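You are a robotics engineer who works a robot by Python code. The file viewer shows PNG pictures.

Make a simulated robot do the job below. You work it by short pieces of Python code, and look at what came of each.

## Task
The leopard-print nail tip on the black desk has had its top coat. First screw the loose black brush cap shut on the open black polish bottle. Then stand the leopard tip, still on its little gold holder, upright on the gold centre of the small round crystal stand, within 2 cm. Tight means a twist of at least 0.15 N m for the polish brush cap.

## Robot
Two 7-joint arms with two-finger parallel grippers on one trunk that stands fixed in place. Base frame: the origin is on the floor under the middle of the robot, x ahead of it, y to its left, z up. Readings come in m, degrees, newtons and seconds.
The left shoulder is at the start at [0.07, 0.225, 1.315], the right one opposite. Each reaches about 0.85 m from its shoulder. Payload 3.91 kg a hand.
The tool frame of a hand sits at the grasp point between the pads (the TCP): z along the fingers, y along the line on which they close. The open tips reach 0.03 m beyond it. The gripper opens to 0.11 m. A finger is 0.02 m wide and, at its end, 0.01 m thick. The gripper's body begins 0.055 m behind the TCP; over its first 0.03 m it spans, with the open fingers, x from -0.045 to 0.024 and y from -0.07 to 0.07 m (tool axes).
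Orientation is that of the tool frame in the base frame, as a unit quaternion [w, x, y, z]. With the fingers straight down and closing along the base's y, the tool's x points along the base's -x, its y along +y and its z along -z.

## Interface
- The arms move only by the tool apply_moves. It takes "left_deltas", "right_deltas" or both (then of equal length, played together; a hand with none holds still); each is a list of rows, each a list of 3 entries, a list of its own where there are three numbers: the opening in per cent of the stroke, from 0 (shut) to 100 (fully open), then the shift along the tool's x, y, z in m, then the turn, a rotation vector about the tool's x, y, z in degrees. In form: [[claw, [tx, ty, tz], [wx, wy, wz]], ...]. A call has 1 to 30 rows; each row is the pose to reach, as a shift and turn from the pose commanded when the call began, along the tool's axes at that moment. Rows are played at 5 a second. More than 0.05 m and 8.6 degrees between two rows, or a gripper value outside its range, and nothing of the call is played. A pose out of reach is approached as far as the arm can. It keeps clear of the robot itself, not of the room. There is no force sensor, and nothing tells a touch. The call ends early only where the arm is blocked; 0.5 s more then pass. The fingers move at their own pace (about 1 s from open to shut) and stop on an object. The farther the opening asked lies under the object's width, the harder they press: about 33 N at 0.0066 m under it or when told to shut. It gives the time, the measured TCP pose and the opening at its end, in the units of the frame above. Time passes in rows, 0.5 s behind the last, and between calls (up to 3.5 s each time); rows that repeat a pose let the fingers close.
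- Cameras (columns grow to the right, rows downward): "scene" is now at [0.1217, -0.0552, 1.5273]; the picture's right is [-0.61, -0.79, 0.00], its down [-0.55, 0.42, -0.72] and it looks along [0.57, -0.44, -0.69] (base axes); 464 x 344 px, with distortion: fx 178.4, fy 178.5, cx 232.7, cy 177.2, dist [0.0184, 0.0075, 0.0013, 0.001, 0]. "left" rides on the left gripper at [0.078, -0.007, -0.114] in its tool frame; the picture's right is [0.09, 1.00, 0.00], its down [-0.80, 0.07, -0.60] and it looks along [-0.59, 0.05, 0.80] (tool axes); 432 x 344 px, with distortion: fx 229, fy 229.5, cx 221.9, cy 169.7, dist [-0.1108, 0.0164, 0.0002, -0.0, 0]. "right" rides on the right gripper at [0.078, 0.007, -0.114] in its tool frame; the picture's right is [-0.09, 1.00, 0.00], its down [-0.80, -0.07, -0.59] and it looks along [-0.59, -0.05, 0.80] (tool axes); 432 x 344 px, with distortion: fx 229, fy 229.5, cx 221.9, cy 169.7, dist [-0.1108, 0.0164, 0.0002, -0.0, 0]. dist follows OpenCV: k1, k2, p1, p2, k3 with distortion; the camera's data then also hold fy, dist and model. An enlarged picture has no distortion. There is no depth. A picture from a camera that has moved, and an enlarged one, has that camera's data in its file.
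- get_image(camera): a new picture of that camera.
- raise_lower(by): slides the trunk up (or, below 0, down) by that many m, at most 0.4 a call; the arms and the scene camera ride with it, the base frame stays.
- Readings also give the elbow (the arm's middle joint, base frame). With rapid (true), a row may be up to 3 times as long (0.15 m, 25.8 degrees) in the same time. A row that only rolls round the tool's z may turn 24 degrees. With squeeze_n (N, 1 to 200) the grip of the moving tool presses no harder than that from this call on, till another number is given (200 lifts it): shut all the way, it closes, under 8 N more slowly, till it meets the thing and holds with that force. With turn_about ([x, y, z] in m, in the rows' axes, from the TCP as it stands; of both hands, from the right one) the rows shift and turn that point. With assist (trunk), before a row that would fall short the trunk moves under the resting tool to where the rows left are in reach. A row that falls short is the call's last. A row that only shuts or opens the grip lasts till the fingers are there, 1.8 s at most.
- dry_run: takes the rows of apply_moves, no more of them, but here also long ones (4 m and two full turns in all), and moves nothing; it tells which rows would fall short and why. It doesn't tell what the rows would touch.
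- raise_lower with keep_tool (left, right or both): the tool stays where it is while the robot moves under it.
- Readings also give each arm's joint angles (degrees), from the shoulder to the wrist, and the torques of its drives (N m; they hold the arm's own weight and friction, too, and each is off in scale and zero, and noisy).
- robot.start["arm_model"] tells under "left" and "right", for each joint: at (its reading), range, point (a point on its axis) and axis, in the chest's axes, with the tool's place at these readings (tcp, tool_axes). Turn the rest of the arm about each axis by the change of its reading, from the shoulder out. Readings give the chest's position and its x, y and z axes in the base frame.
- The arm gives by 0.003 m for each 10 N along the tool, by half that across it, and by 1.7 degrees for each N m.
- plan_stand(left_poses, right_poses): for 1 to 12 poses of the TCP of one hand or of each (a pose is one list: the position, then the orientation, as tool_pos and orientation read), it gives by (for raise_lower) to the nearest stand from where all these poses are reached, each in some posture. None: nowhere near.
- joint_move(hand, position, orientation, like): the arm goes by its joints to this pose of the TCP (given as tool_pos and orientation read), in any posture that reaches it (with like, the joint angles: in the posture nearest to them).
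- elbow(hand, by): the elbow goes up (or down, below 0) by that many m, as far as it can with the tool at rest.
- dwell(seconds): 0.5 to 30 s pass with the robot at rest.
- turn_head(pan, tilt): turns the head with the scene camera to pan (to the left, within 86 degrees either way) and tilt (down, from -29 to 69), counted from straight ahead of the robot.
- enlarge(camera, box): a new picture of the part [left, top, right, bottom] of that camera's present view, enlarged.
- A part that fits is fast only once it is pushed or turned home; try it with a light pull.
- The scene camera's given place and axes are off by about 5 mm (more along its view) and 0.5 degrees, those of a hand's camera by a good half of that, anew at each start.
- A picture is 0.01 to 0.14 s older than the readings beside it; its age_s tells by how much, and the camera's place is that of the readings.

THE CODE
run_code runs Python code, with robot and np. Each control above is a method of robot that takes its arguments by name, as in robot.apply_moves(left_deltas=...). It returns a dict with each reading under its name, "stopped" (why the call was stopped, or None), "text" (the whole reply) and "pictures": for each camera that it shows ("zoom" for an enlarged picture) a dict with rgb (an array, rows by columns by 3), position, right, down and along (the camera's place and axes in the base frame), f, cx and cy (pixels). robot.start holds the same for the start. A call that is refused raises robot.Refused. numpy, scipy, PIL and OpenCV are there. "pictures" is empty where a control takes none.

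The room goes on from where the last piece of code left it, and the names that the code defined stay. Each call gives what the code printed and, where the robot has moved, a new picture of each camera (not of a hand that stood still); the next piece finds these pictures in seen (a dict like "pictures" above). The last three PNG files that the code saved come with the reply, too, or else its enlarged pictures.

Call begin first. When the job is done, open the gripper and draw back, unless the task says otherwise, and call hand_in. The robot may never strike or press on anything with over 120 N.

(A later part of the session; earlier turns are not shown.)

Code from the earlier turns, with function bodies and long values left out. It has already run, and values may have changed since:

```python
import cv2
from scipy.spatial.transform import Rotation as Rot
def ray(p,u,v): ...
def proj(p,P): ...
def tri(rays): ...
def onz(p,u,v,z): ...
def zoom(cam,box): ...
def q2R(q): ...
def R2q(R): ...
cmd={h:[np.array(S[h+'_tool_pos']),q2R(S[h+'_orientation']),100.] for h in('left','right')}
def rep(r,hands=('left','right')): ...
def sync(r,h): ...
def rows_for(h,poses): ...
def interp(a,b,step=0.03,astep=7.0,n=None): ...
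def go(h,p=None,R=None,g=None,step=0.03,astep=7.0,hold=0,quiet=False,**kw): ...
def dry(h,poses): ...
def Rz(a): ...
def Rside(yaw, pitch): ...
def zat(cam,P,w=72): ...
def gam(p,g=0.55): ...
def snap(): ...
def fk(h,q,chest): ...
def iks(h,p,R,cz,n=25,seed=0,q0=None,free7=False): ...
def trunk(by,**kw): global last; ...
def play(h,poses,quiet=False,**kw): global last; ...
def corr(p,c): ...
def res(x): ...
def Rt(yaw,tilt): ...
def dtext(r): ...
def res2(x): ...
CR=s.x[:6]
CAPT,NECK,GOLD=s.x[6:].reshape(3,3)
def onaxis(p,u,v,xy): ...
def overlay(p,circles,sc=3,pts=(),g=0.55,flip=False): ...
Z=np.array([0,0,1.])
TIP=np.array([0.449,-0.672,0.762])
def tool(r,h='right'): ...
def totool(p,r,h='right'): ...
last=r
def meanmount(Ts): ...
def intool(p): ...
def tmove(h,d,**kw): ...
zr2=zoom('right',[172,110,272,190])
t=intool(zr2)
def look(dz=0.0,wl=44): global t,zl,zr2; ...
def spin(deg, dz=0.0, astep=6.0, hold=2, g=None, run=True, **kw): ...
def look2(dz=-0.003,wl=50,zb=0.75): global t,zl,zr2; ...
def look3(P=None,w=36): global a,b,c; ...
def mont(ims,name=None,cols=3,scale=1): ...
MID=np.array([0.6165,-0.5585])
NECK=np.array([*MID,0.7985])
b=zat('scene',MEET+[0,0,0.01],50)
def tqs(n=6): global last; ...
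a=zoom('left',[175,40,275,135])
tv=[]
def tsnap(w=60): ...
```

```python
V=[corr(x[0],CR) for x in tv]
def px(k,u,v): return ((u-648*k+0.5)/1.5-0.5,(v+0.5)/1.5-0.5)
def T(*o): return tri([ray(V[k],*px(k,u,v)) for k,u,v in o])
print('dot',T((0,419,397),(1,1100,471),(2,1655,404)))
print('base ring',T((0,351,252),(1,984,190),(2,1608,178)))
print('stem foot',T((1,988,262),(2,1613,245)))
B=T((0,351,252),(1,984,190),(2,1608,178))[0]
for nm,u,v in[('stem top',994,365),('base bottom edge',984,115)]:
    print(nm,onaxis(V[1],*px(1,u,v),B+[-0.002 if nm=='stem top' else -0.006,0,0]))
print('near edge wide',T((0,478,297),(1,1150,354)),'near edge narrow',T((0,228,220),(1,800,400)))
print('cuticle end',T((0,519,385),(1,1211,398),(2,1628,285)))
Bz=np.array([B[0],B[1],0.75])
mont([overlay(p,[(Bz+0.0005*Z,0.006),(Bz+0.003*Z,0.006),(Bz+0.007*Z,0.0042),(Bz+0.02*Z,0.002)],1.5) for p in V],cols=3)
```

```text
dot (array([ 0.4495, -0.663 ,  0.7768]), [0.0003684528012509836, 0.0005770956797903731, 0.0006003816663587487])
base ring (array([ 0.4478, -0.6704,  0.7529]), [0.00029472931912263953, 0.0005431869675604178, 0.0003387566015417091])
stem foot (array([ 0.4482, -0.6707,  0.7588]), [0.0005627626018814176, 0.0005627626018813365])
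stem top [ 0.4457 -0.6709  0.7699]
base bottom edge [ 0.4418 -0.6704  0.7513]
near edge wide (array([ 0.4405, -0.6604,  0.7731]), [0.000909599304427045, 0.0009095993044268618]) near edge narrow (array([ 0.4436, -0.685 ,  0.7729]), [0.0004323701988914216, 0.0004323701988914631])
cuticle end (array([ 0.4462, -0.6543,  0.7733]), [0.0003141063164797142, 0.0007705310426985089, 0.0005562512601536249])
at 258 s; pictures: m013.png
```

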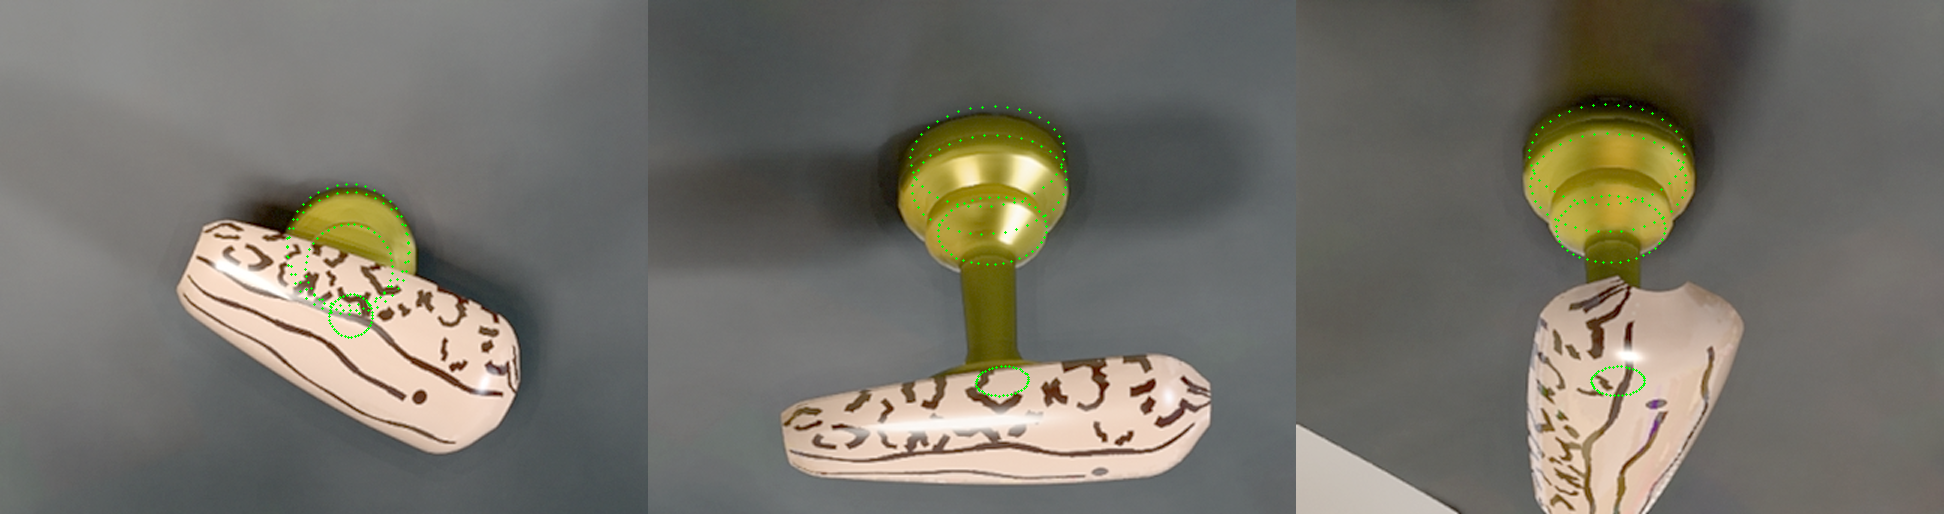

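```python
HB=np.array([0.4479,-0.6705,0.75])
go('right',[0.44,-0.65,0.87],Rt(-40,40),step=0.015,astep=6,quiet=True)
go('right',[0.44,-0.66,0.875],Rt(10,25),step=0.015,astep=6,quiet=True)
go('right',[HB[0],HB[1]-0.004,0.875],Rt(50,0),step=0.015,astep=6,quiet=True)
go('right',[HB[0],HB[1]-0.004,0.86],Rt(90,0),g=30,step=0.015,astep=6)
go('right',[HB[0],HB[1]-0.004,0.82],step=0.008,hold=3)
def lookt(P,zb=0.75,x0=-0.004,w=36):
    global zr2,a,b,t
    zr2=zoom('right',[182,90,262,170][:3]+[90+80*343//432+10]); a=zat('left',P,w); b=zat('scene',P,w)
    t=intool(zr2); h=last['right_tool_pos'][2]
    mont([overlay(t,[((x0,0,h-zb-0.003),0.00625)],1.45,pts=[(x0,0,h-zb-0.026),(x0+0.015,0,h-zb-0.025),(x0-0.016,0,h-zb-0.024)],g=0.6)]+[cv2.resize(gam(x,0.6),None,fx=1.42,fy=1.42,interpolation=cv2.INTER_CUBIC) for x in(a,b)],cols=3)
lookt(HB+[0,0,0.025],w=40)
```

```text
t 265.6 stopped None
right [ 0.4495 -0.6768  0.8607] [ 0.     0.708 -0.706  0.001] gap 0.0326 err [ 1.6 -2.3  0.7] [-0.08 -0.08  0.16]
   j [32.4, 32.9, 42.1, 52.7, -8.1, -97.3, -133.5] tq [11.88, 11.77, -0.41, 8.88, 0.09, 0.04, 0.07] elb [0.2123, -0.3983, 1.0242]
t 267.5 stopped None
right [ 0.4488 -0.6757  0.8203] [ 0.     0.707 -0.707  0.001] gap 0.0326 err [ 0.9 -1.2  0.3] [-0.08 -0.08  0.  ]
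   j [31.7, 33.0, 41.6, 46.8, -8.3, -91.0, -132.8] tq [11.97, 12.74, -0.46, 8.4, 0.05, 0.12, 0.04] elb [0.2106, -0.4009, 1.0244]
at 268 s; pictures: scene, right, m014.png
```

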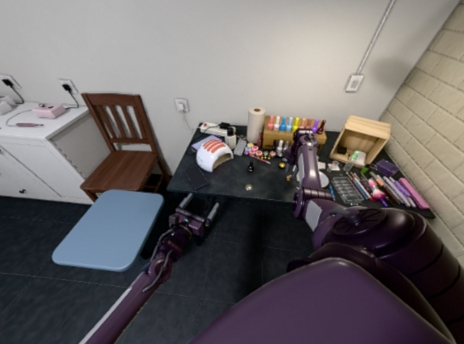

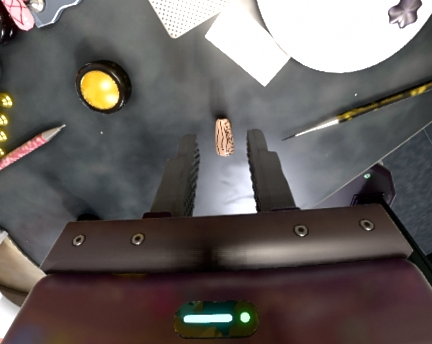

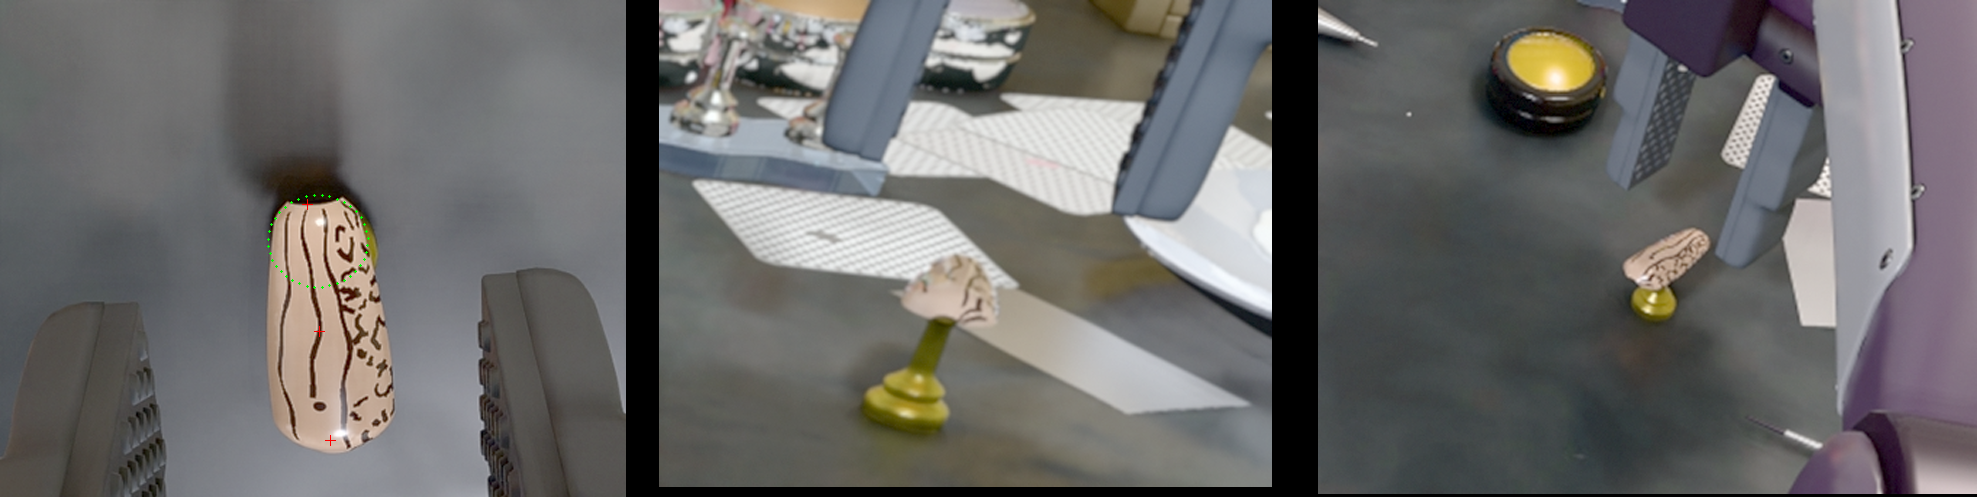

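```python
tmove('right',[0,0.0009,0.02],step=0.006,quiet=True)
go('right',[*cmd['right'][0][:2],0.784],step=0.004,hold=3)
def lookt(P,zb=0.75,x0=-0.004,w=36,h=None):
    global zr2,a,b,t
    zr2=zoom('right',[177,105,267,177]); a=zat('left',P,w); b=zat('scene',P,w)
    t=intool(zr2); h=last['right_tool_pos'][2] if h is None else h
    mont([overlay(t,[((x0,0,h-zb-0.003),0.00625)],1.45,pts=[(x0,0,h-zb-0.026),(x0+0.015,0,h-zb-0.025),(x0-0.016,0,h-zb-0.024)],g=0.6)]+[cv2.resize(gam(x,0.6),None,fx=1.42,fy=1.42,interpolation=cv2.INTER_CUBIC) for x in(a,b)],cols=3)
lookt(HB+[0,0,0.015],w=34)
```

```text
t 270.5 stopped None
right [ 0.447  -0.6746  0.786 ] [ 0.     0.707 -0.707  0.001] gap 0.0326 err [ 0.  -0.1  2. ] [-0.08 -0.08  0.  ]
   j [32.5, 33.0, 40.3, 40.5, -1.8, -85.1, -138.5] tq [11.92, 11.5, -0.5, 8.71, 0.04, 0.0, 0.02] elb [0.2133, -0.3987, 1.0242]
at 271 s; pictures: scene, right, m015.png
```

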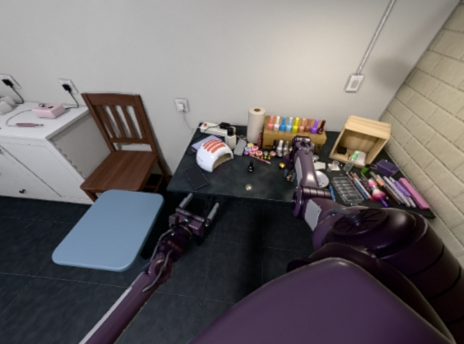

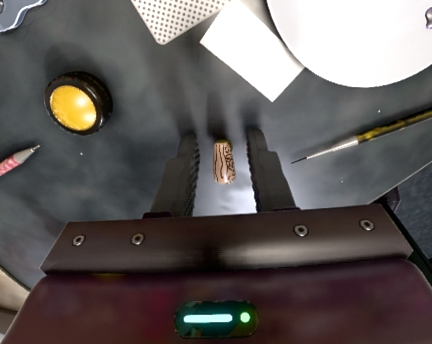

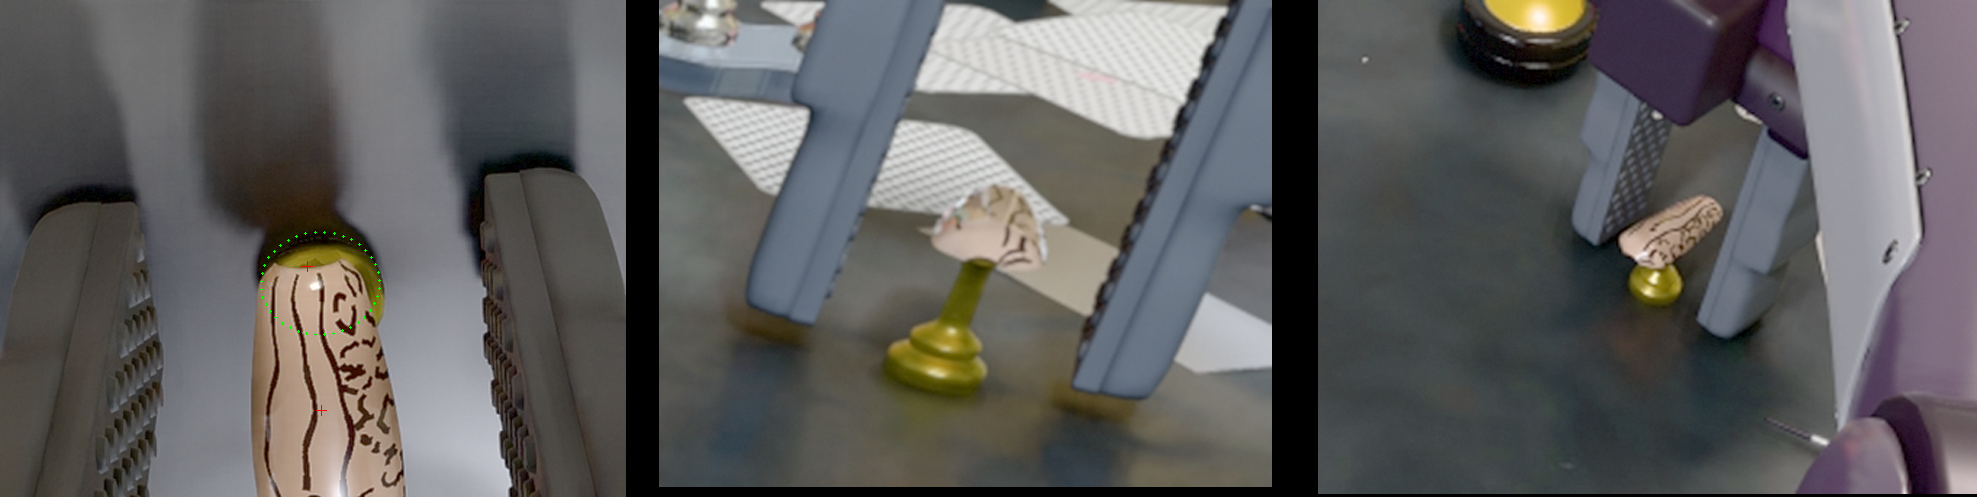

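```python
tmove('right',[0,0.0003,0.002],step=0.002,hold=1,quiet=True)
go('right',g=17,hold=2,squeeze_n=6)
go('right',g=0,hold=5,squeeze_n=6)
lookt(HB+[0,0,0.015],w=34)
```

```text
t 274.0 stopped None
right [ 0.4469 -0.6743  0.7819] [-0.001  0.707 -0.707 -0.001] gap 0.0226 err [ 0.2  0.2 -0.1] [ 0.16 -0.    0.  ]
   j [32.5, 33.1, 40.4, 39.8, -2.0, -84.7, -138.4] tq [12.99, 12.54, -0.88, 8.39, 0.02, 0.12, 0.05] elb [0.2152, -0.4013, 1.0261]
t 276.3 stopped None
right [ 0.4473 -0.6743  0.782 ] [ 0.    -0.707  0.707 -0.001] gap 0.0136 err [0.6 0.2 0. ] [-0.08 -0.08  0.  ]
   j [32.3, 32.9, 40.6, 40.4, -2.1, -84.9, -138.3] tq [12.26, 12.19, -0.63, 8.49, 0.09, 0.05, 0.08] elb [0.2158, -0.4002, 1.0255]
at 276 s; pictures: scene, right, m016.png
```

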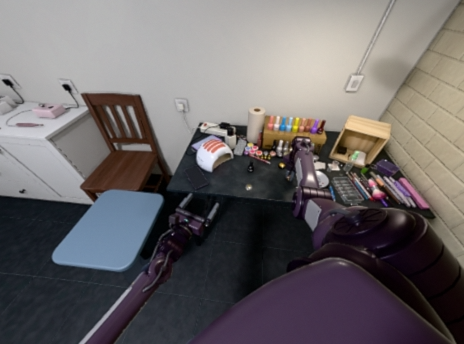

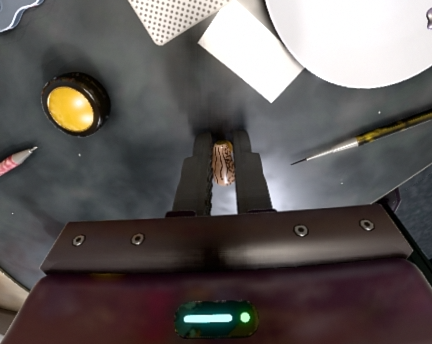

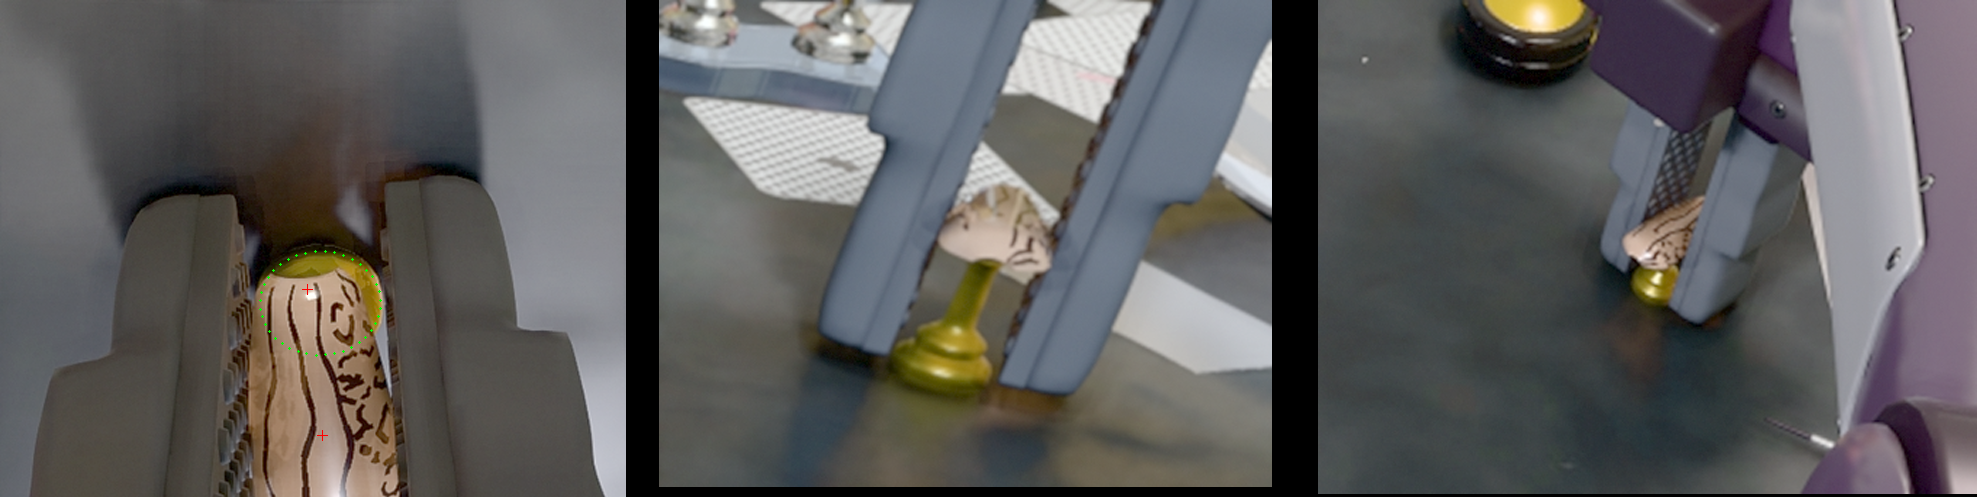

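```python
tmove('right',[0,0,-0.010],step=0.002,hold=3)
lookt(HB+[0,0,0.02],w=34,h=0.782)
```

```text
t 278.2 stopped None
right [ 0.4473 -0.6749  0.7918] [ 0.    -0.707  0.707 -0.001] gap 0.0136 err [ 0.6 -0.4 -0.2] [-0.08 -0.08  0.  ]
   j [32.0, 32.8, 40.8, 42.4, -2.3, -86.6, -138.1] tq [12.66, 12.56, -0.7, 8.52, 0.1, 0.04, 0.06] elb [0.2145, -0.4005, 1.024]
at 278 s; pictures: scene, right, m017.png
```

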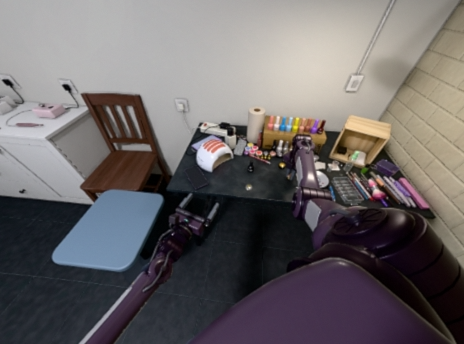

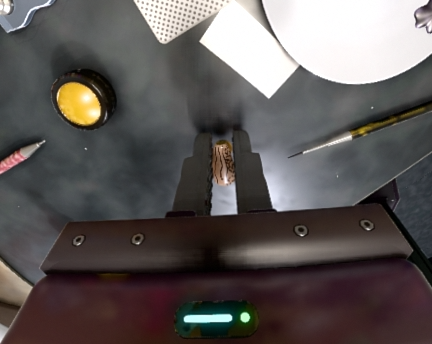

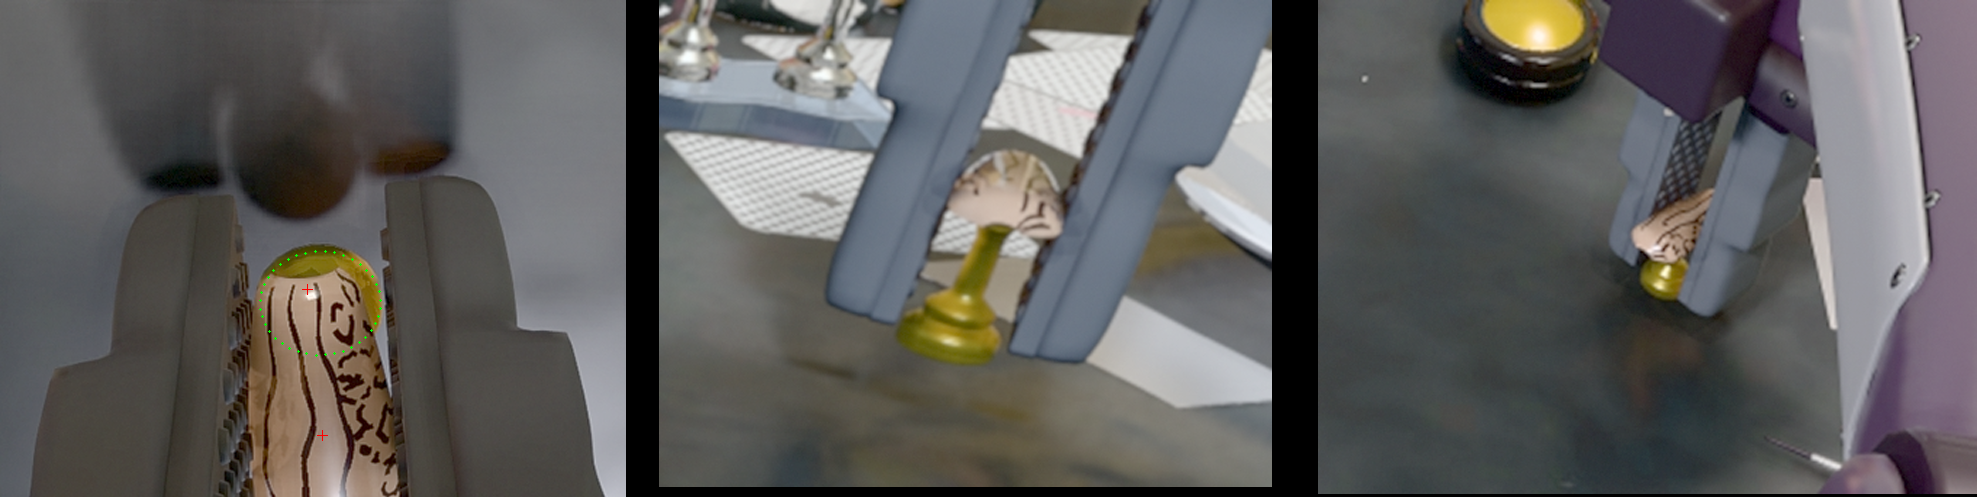

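```python
go('right',[*cmd['right'][0][:2],0.825],step=0.006,quiet=True)
go('right',[GOLD[0],GOLD[1]-0.004,0.825],step=0.01,hold=3)
def looks(w=34):
    global zr2,a,b,t
    zr2=zoom('right',[177,95,267,167]); a=zat('left',GOLD+[0,0,0.012],w*1.4); b=zat('scene',GOLD+[0,0,0.012],w)
    t=intool(zr2); h=last['right_tool_pos'][2]
    mont([overlay(t,[((-0.004,0,0.029),0.00625),((-0.004,0,h-GOLD[2]),0.0072)],1.45,g=0.8)]+[cv2.resize(gam(x,0.7),None,fx=1.42,fy=1.42,interpolation=cv2.INTER_CUBIC) for x in(a,b)],cols=3)
looks()
```

```text
t 284.9 stopped None
right [ 0.5322 -0.4739  0.8252] [ 0.    -0.707  0.707 -0.001] gap 0.0136 err [ 0.7408 -0.4519  0.2   ] [-0.08 -0.08  0.  ]
   j [25.8, 13.3, 24.9, 71.7, 1.5, -100.1, -119.5] tq [14.78, 7.02, -0.48, 8.5, 0.1, 0.05, 0.08] elb [0.2086, -0.3003, 0.9723]
at 285 s; pictures: scene, right, m018.png
```

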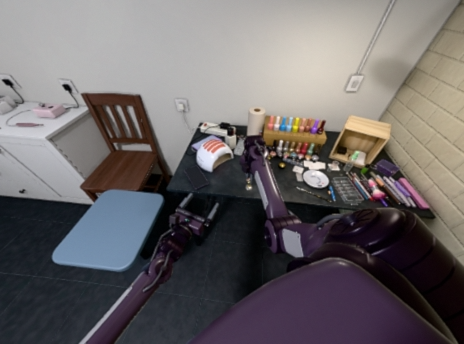

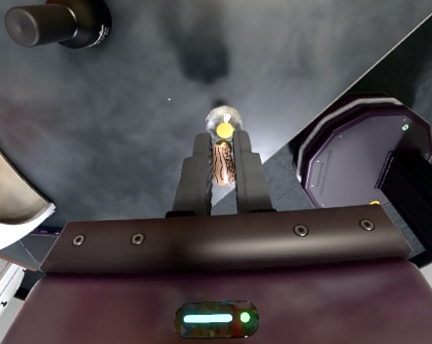

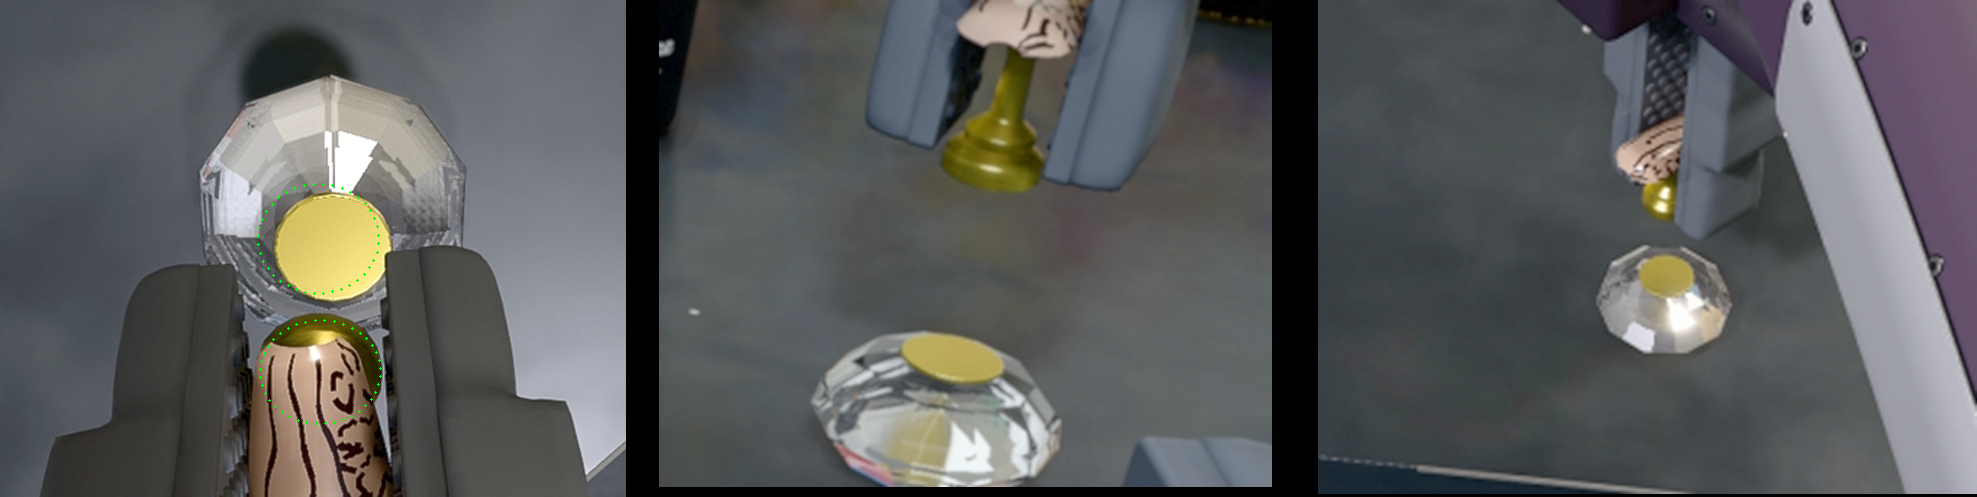

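```python
h=last['right_tool_pos'][2]
e=onz(t,333/1.45,248/1.45,h-GOLD[2]); print(e)
tmove('right',[e[0]+0.004,e[1]-0.0001,0.0],hold=1,quiet=True)
go('right',[*cmd['right'][0][:2],GOLD[2]+0.032+0.004],step=0.004,hold=3)
looks(28)
```

```text
[-0.0053  0.0017  0.0595]
t 287.3 stopped None
right [ 0.5293 -0.4727  0.8026] [ 0.    -0.707  0.707 -0.001] gap 0.0136 err [-0.5625 -0.5688  0.8524] [-0.08 -0.08  0.  ]
   j [24.8, 12.8, 25.2, 69.7, 1.2, -97.1, -119.2] tq [14.85, 7.0, -0.7, 8.54, 0.08, 0.01, 0.06] elb [0.21, -0.3009, 0.9709]
at 287 s; pictures: scene, right, m019.png
```

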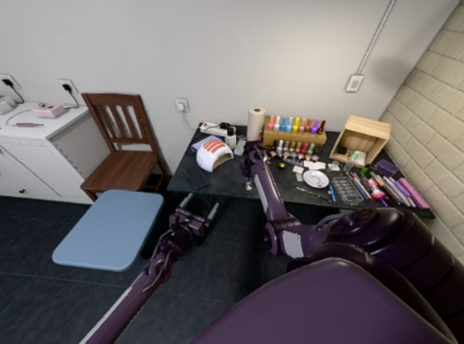

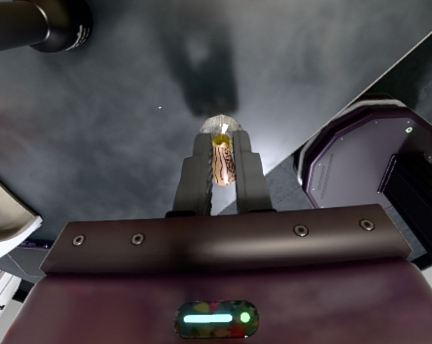

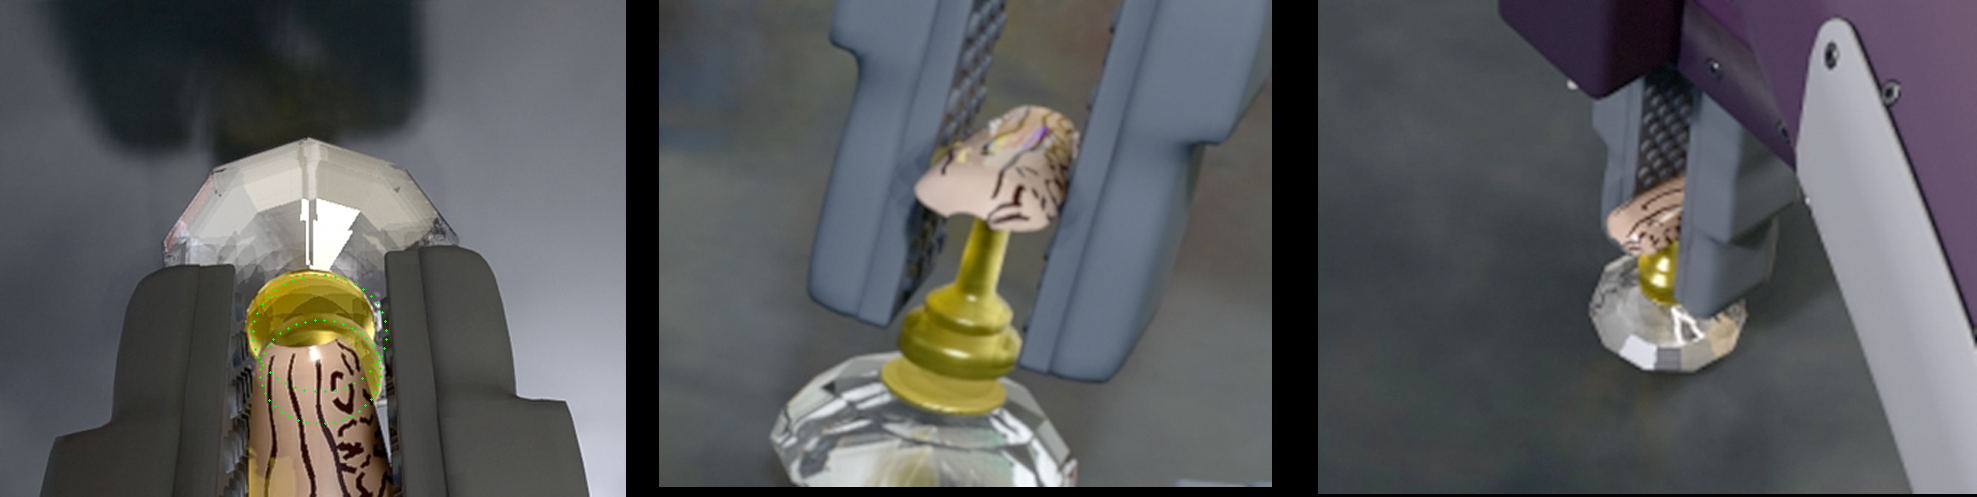

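```python
tmove('right',[0.0005,-0.0009,0.002],step=0.001,hold=2)
tq0=tqs(2)[1]; print(tq0)
for k in range(3):
    r=tmove('right',[0,0,0.0009],hold=2,quiet=True)
    tq=tqs(2)[1]; print(round(cmd['right'][0][2],4),r['right_tool_pos'],(tq-tq0).round(2))
    if tq[3]-tq0[3]<-0.45 and tq[0]-tq0[0]<-0.5: break
looks(24)
```

```text
t 288.4 stopped None
right [ 0.531  -0.4736  0.8011] [ 0.    -0.707  0.707 -0.001] gap 0.0136 err [ 0.2375 -0.9688  1.3524] [-0.08 -0.08  0.  ]
   j [25.0, 12.9, 25.3, 69.2, 1.1, -96.7, -119.2] tq [14.26, 6.77, -0.63, 8.66, 0.11, 0.03, 0.06] elb [0.21, -0.3009, 0.9709]
[14.51   6.84  -0.685  8.535  0.09   0.05   0.065]
0.7988 [0.5303, -0.4733, 0.8001] [-0.01 -0.37  0.04  0.15  0.03 -0.01  0.  ]
0.7979 [0.5296, -0.4731, 0.799] [-0.03 -0.38  0.01  0.14  0.01 -0.03 -0.  ]
0.797 [0.5306, -0.472, 0.7963] [-0.51 -0.41  0.02 -0.14  0.02 -0.03  0.01]
at 296 s; pictures: scene, right, m020.png
```

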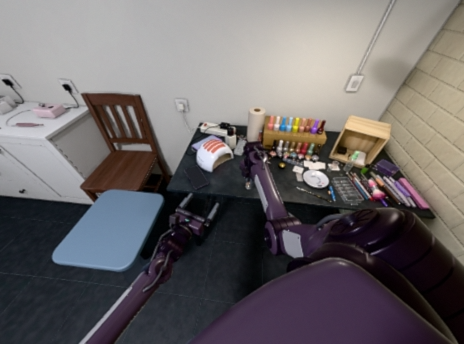

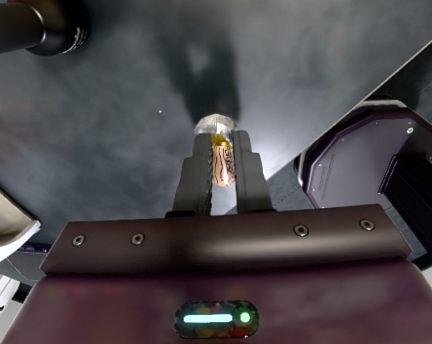

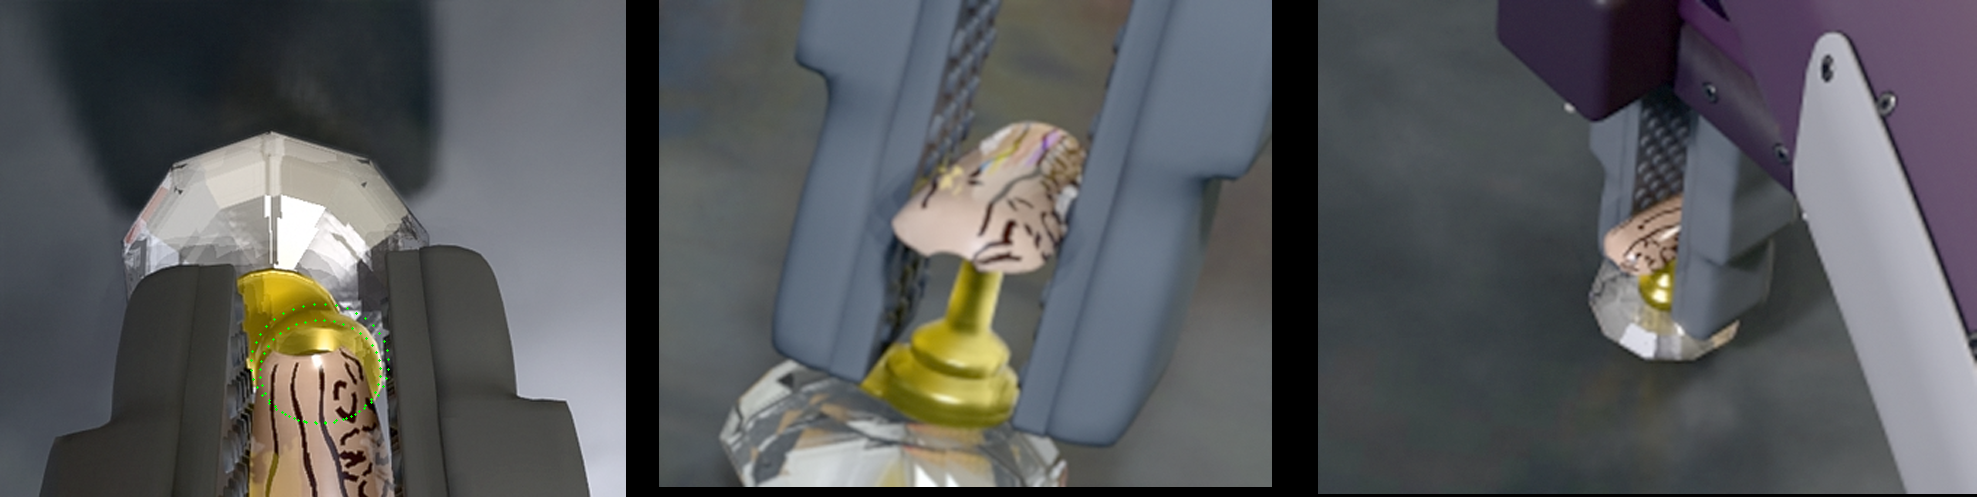

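```python
m_before=(zr2,a,b)
a0=zat('left',GOLD+[0,0,0.005],40)
tmove('right',[0,0,-0.018],step=0.002,hold=3)
looks(30)
a1=zat('left',GOLD+[0,0,0.005],40)
mont([cv2.resize(gam(x,0.7),None,fx=2,fy=2,interpolation=cv2.INTER_CUBIC) for x in(a0,a1)],cols=2)
```

```text
t 299.0 stopped None
right [ 0.5321 -0.4732  0.816 ] [ 0.    -0.707  0.707 -0.001] gap 0.0135 err [ 1.3375 -0.5688  0.9524] [-0.08 -0.08  0.  ]
   j [25.7, 13.1, 25.2, 70.4, 0.7, -98.8, -118.8] tq [14.6, 6.74, -0.78, 8.65, 0.13, 0.06, 0.06] elb [0.2098, -0.3008, 0.9722]
at 299 s; pictures: scene, right, m021.png, m022.png
```

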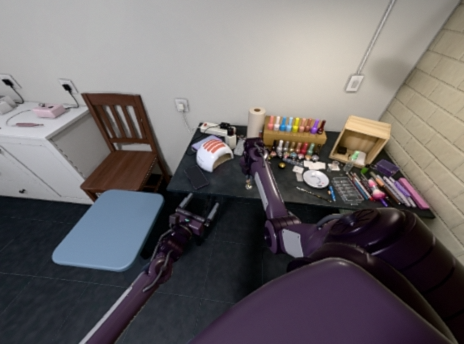

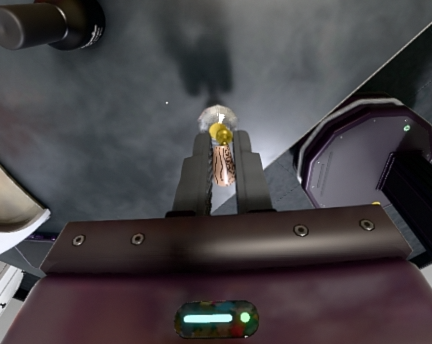

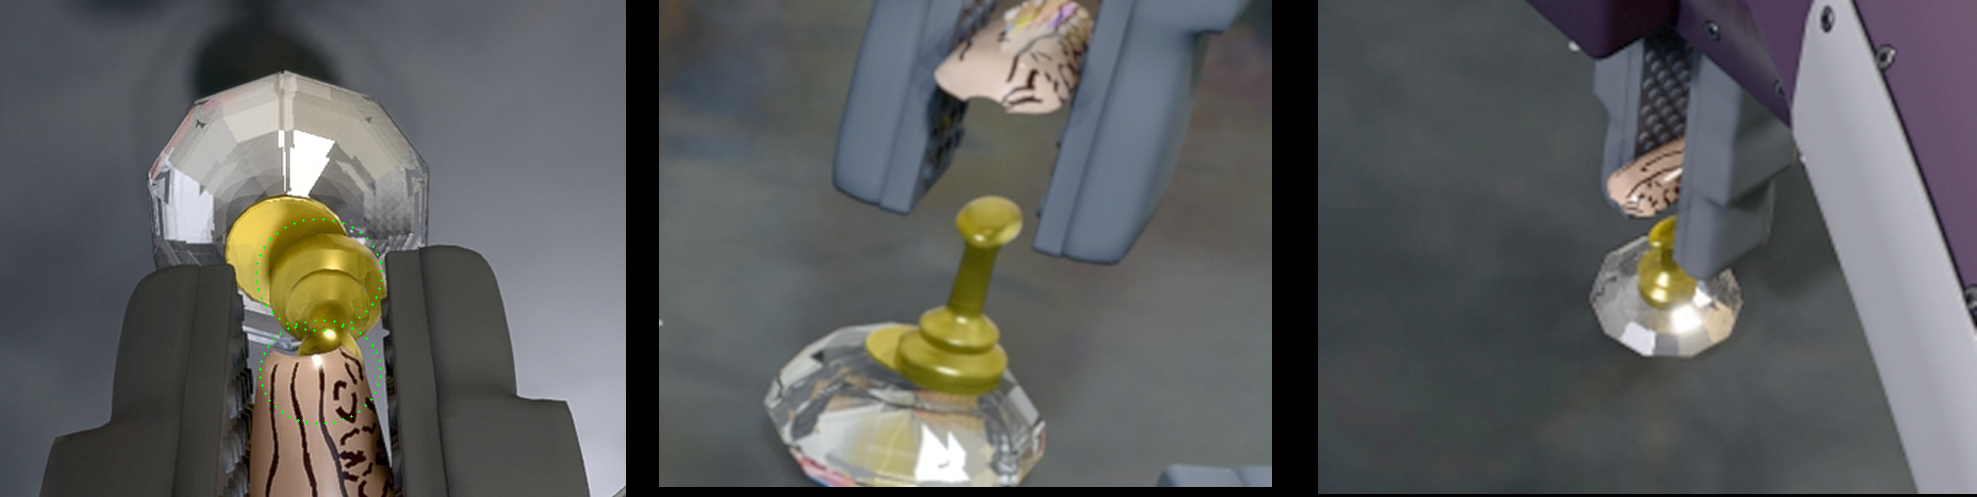

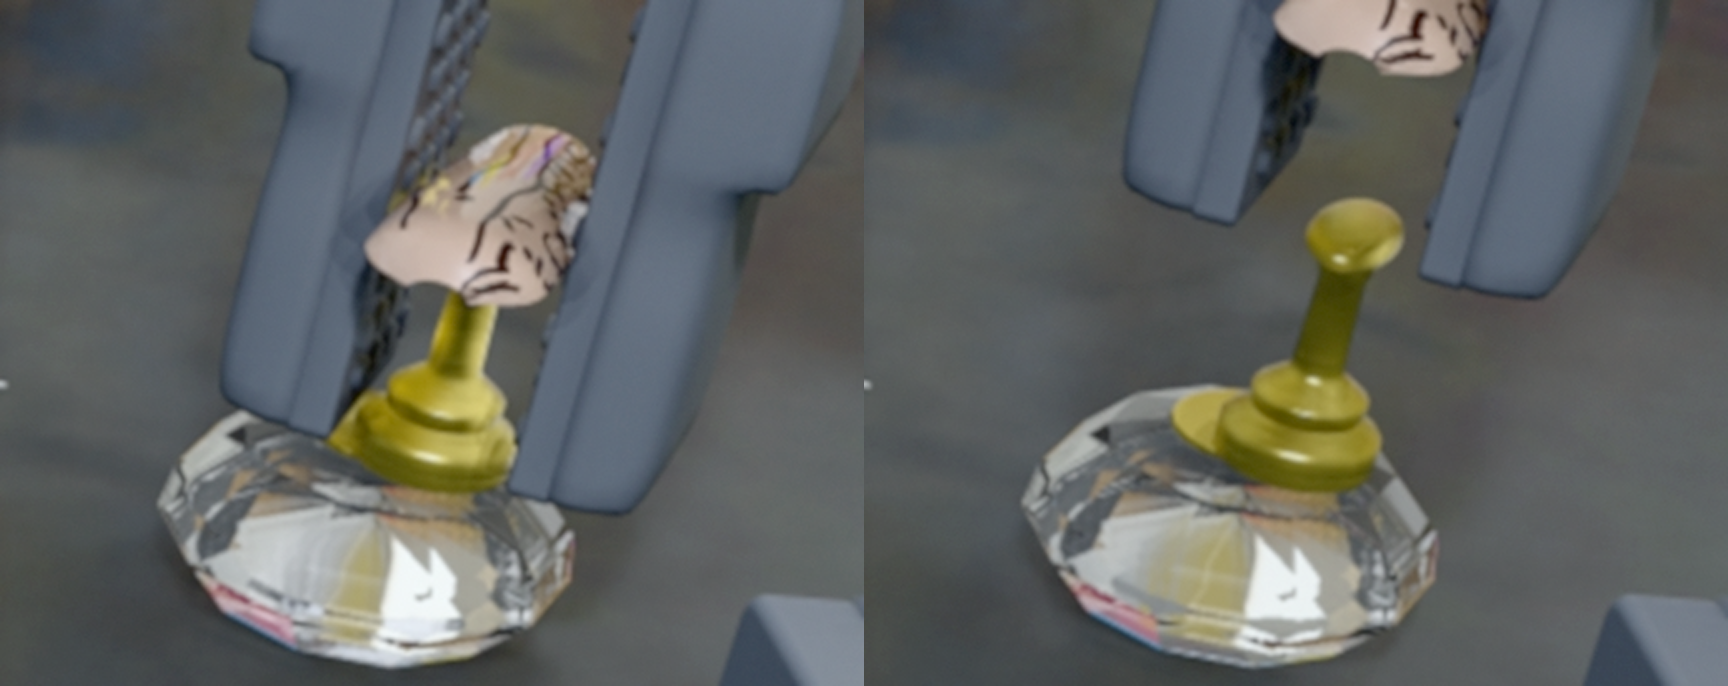

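```python
P_touch=np.array([cmd['right'][0][0],cmd['right'][0][1],0.797])
tmove('right',[0,0,-0.02],step=0.003,quiet=True)
tmove('right',[-0.012,0,0],step=0.003,hold=3)
zA=zat('right',GOLD+[0,0,0.008],60); rA=last
aA=zat('left',GOLD+[0,0,0.008],36); bA=zat('scene',GOLD+[0,0,0.008],24)
mont([cv2.resize(gam(x,0.8),None,fx=1.42,fy=1.42,interpolation=cv2.INTER_CUBIC) for x in(zA,aA,bA)],cols=3)
```

```text
t 302.4 stopped None
right [ 0.5297 -0.4614  0.8348] [ 0.    -0.707  0.707 -0.001] gap 0.0135 err [-1.0625 -0.7688 -0.2476] [-0.08 -0.08  0.  ]
   j [25.2, 12.4, 24.3, 74.7, 0.6, -102.3, -117.6] tq [14.36, 6.06, -0.73, 8.41, 0.11, 0.04, 0.08] elb [0.2125, -0.298, 0.9692]
at 302 s; pictures: scene, right, m023.png
```

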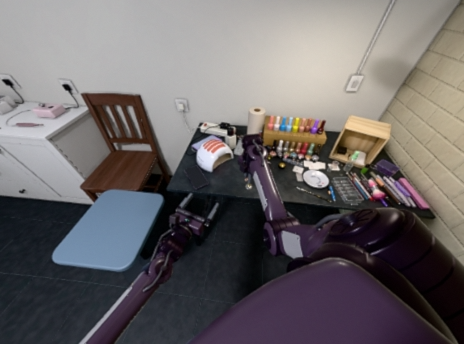

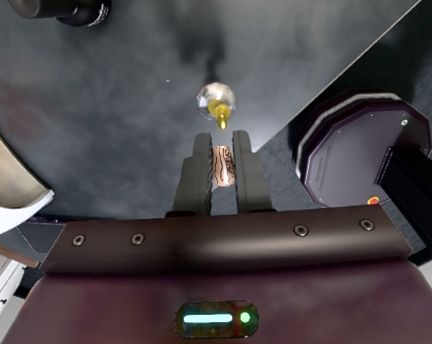

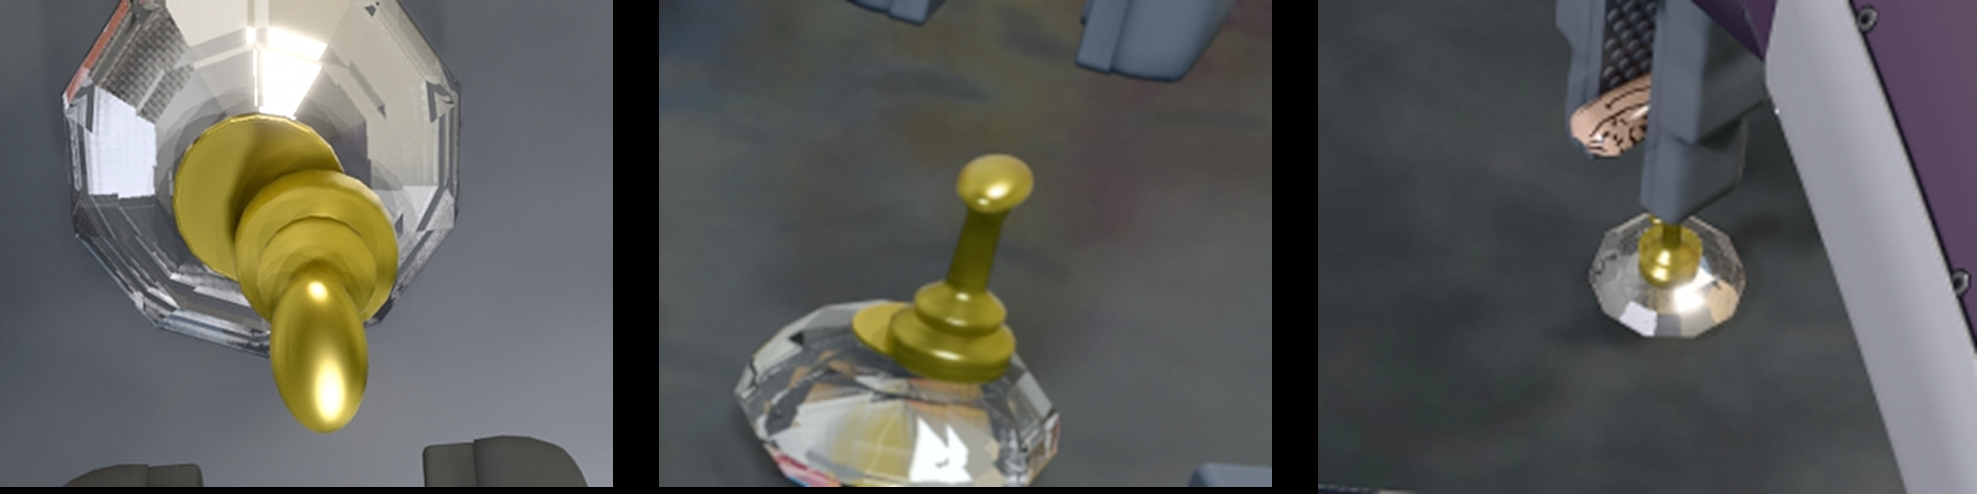

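```python
p=corr(zA,CR)
G2=onz(p,260/1.42,198/1.42,0.7657); F2=onz(p,316/1.42,252/1.42,0.7657+0.003); H2=onz(p,319/1.42,350/1.42,0.7657+0.0225)
print(G2,F2,H2,np.linalg.norm((G2-F2)[:2]),G2-GOLD)
print('head from two cams',tri([ray(p,319/1.42,350/1.42),ray(aA,(995-659)/1.42,183/1.42)]))
print('gold from two cams',tri([ray(p,260/1.42,198/1.42),ray(aA,(905-659)/1.42,333/1.42)]))
n=zoom('right',[190,135,256,190])
mont([overlay(p,[(G2,0.007),(F2,0.00625),(F2-0.003*Z,0.00625)],2,pts=[G2,F2-0.003*Z,F2+0.0195*Z],g=0.9),cv2.resize(gam(n,0.7),None,fx=2,fy=2,interpolation=cv2.INTER_CUBIC)],cols=2)
```

```text
[ 0.5354 -0.474   0.7657] [ 0.5312 -0.4703  0.7687] [ 0.531  -0.4709  0.7882] 0.005573788972053669 [ 0.004  -0.0046 -0.    ]
head from two cams (array([ 0.5301, -0.4683,  0.7822]), [0.0011123858783798008, 0.0011123858783797617])
gold from two cams (array([ 0.5351, -0.4727,  0.762 ]), [0.0005209364376882993, 0.000520936437688224])
at 302 s; pictures: m024.png
```

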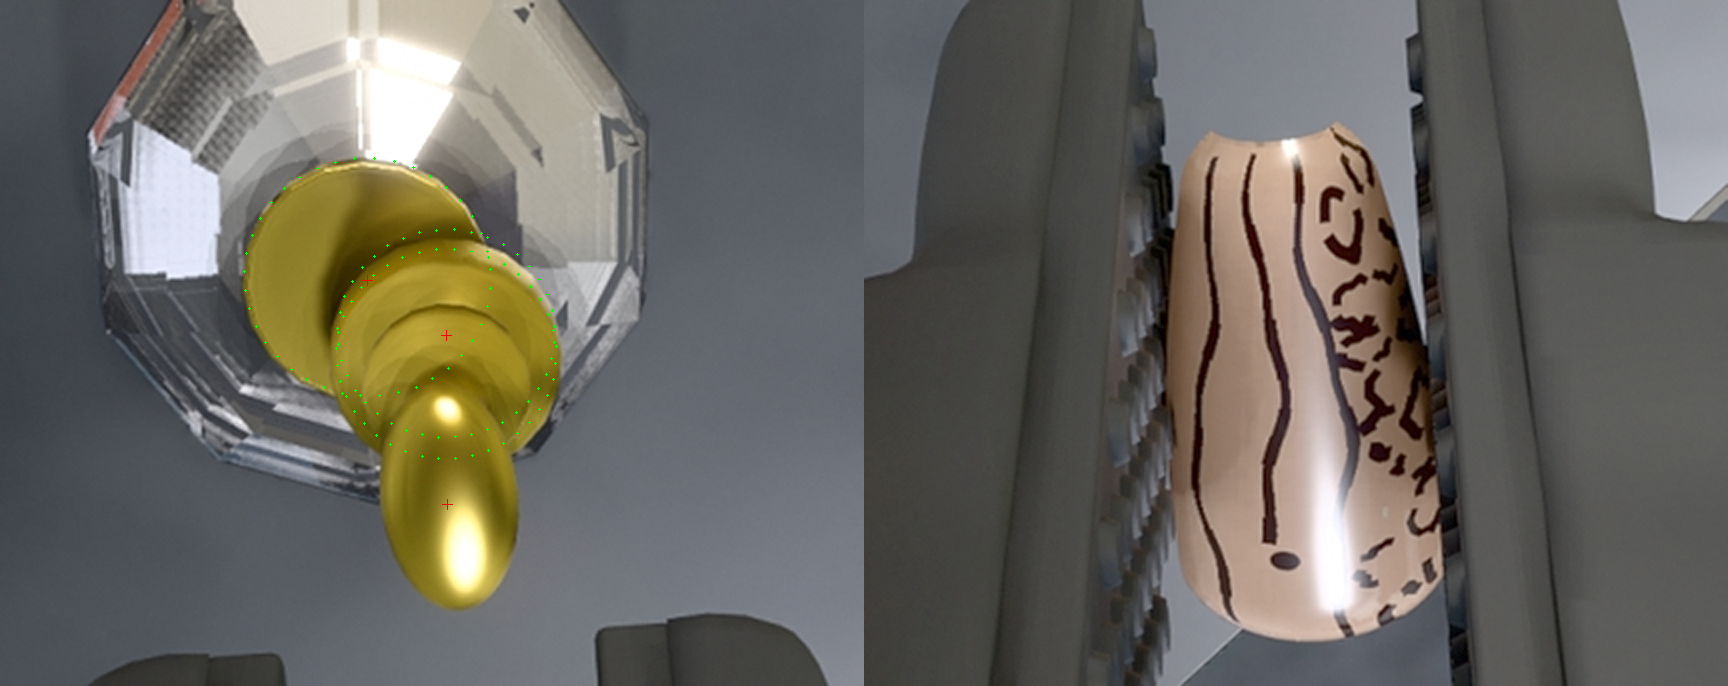

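```python
t=intool(zA); hh=cmd['right'][0][2]+0.0003
Ft=onz(t,316/1.42,252/1.42,hh-0.7687); Gt=onz(t,260/1.42,198/1.42,hh-0.7657)
Fc=cmd['right'][0]+cmd['right'][1].apply(Ft); Gc=cmd['right'][0]+cmd['right'][1].apply(Gt); print(Ft,Gt,Fc,Gc,P_touch)
RN=Rt(90,0)*Rot.from_euler('y',-4,degrees=True); St=np.array([-0.004,0,0.0061])
HW=np.array([Fc[0],Fc[1],0.7657+0.0255])
def seatpose(cl,dx=0,dy=0): return HW+[dx,dy,cl]-RN.apply(St)
go('right',seatpose(0.035),RN,step=0.004,astep=2,quiet=True)
go('right',seatpose(0.006),RN,step=0.003,hold=3)
def lookn():
    global zr2,a,b,t
    zr2=zoom('right',[186,108,258,165]); a=zat('left',GOLD+[0,0,0.014],40); b=zat('scene',GOLD+[0,0,0.012],24)
    t=intool(zr2); P,R=cmd['right'][:2]; Bm=R.inv().as_matrix()
    foot=St+R.inv().apply([0,0,-(0.0225+(P+R.apply(St))[2]-HW[2])])
    mont([overlay(t,[(foot,0.00625,Bm)],1.45,g=0.8)]+[cv2.resize(gam(x,0.7),None,fx=1.42,fy=1.42,interpolation=cv2.INTER_CUBIC) for x in(a,b)],cols=3)
lookn()
```

```text
[0.0079 0.0004 0.0666] [ 0.0116 -0.0038  0.0696] [ 0.5304 -0.4685  0.7684] [ 0.5346 -0.4722  0.7654] [ 0.5308 -0.4726  0.797 ]
t 306.3 stopped None
right [ 0.5308 -0.4743  0.8023] [-0.023  0.707 -0.707 -0.023] gap 0.0135 err [ 0.4332 -1.3809 -0.7061] [-0.27  0.    0.  ]
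   j [27.4, 12.2, 29.1, 67.0, -0.9, -98.3, -120.2] tq [14.1, 5.95, -1.19, 8.75, 0.07, -0.05, 0.07] elb [0.2191, -0.2979, 0.9721]
at 306 s; pictures: scene, right, m025.png
```

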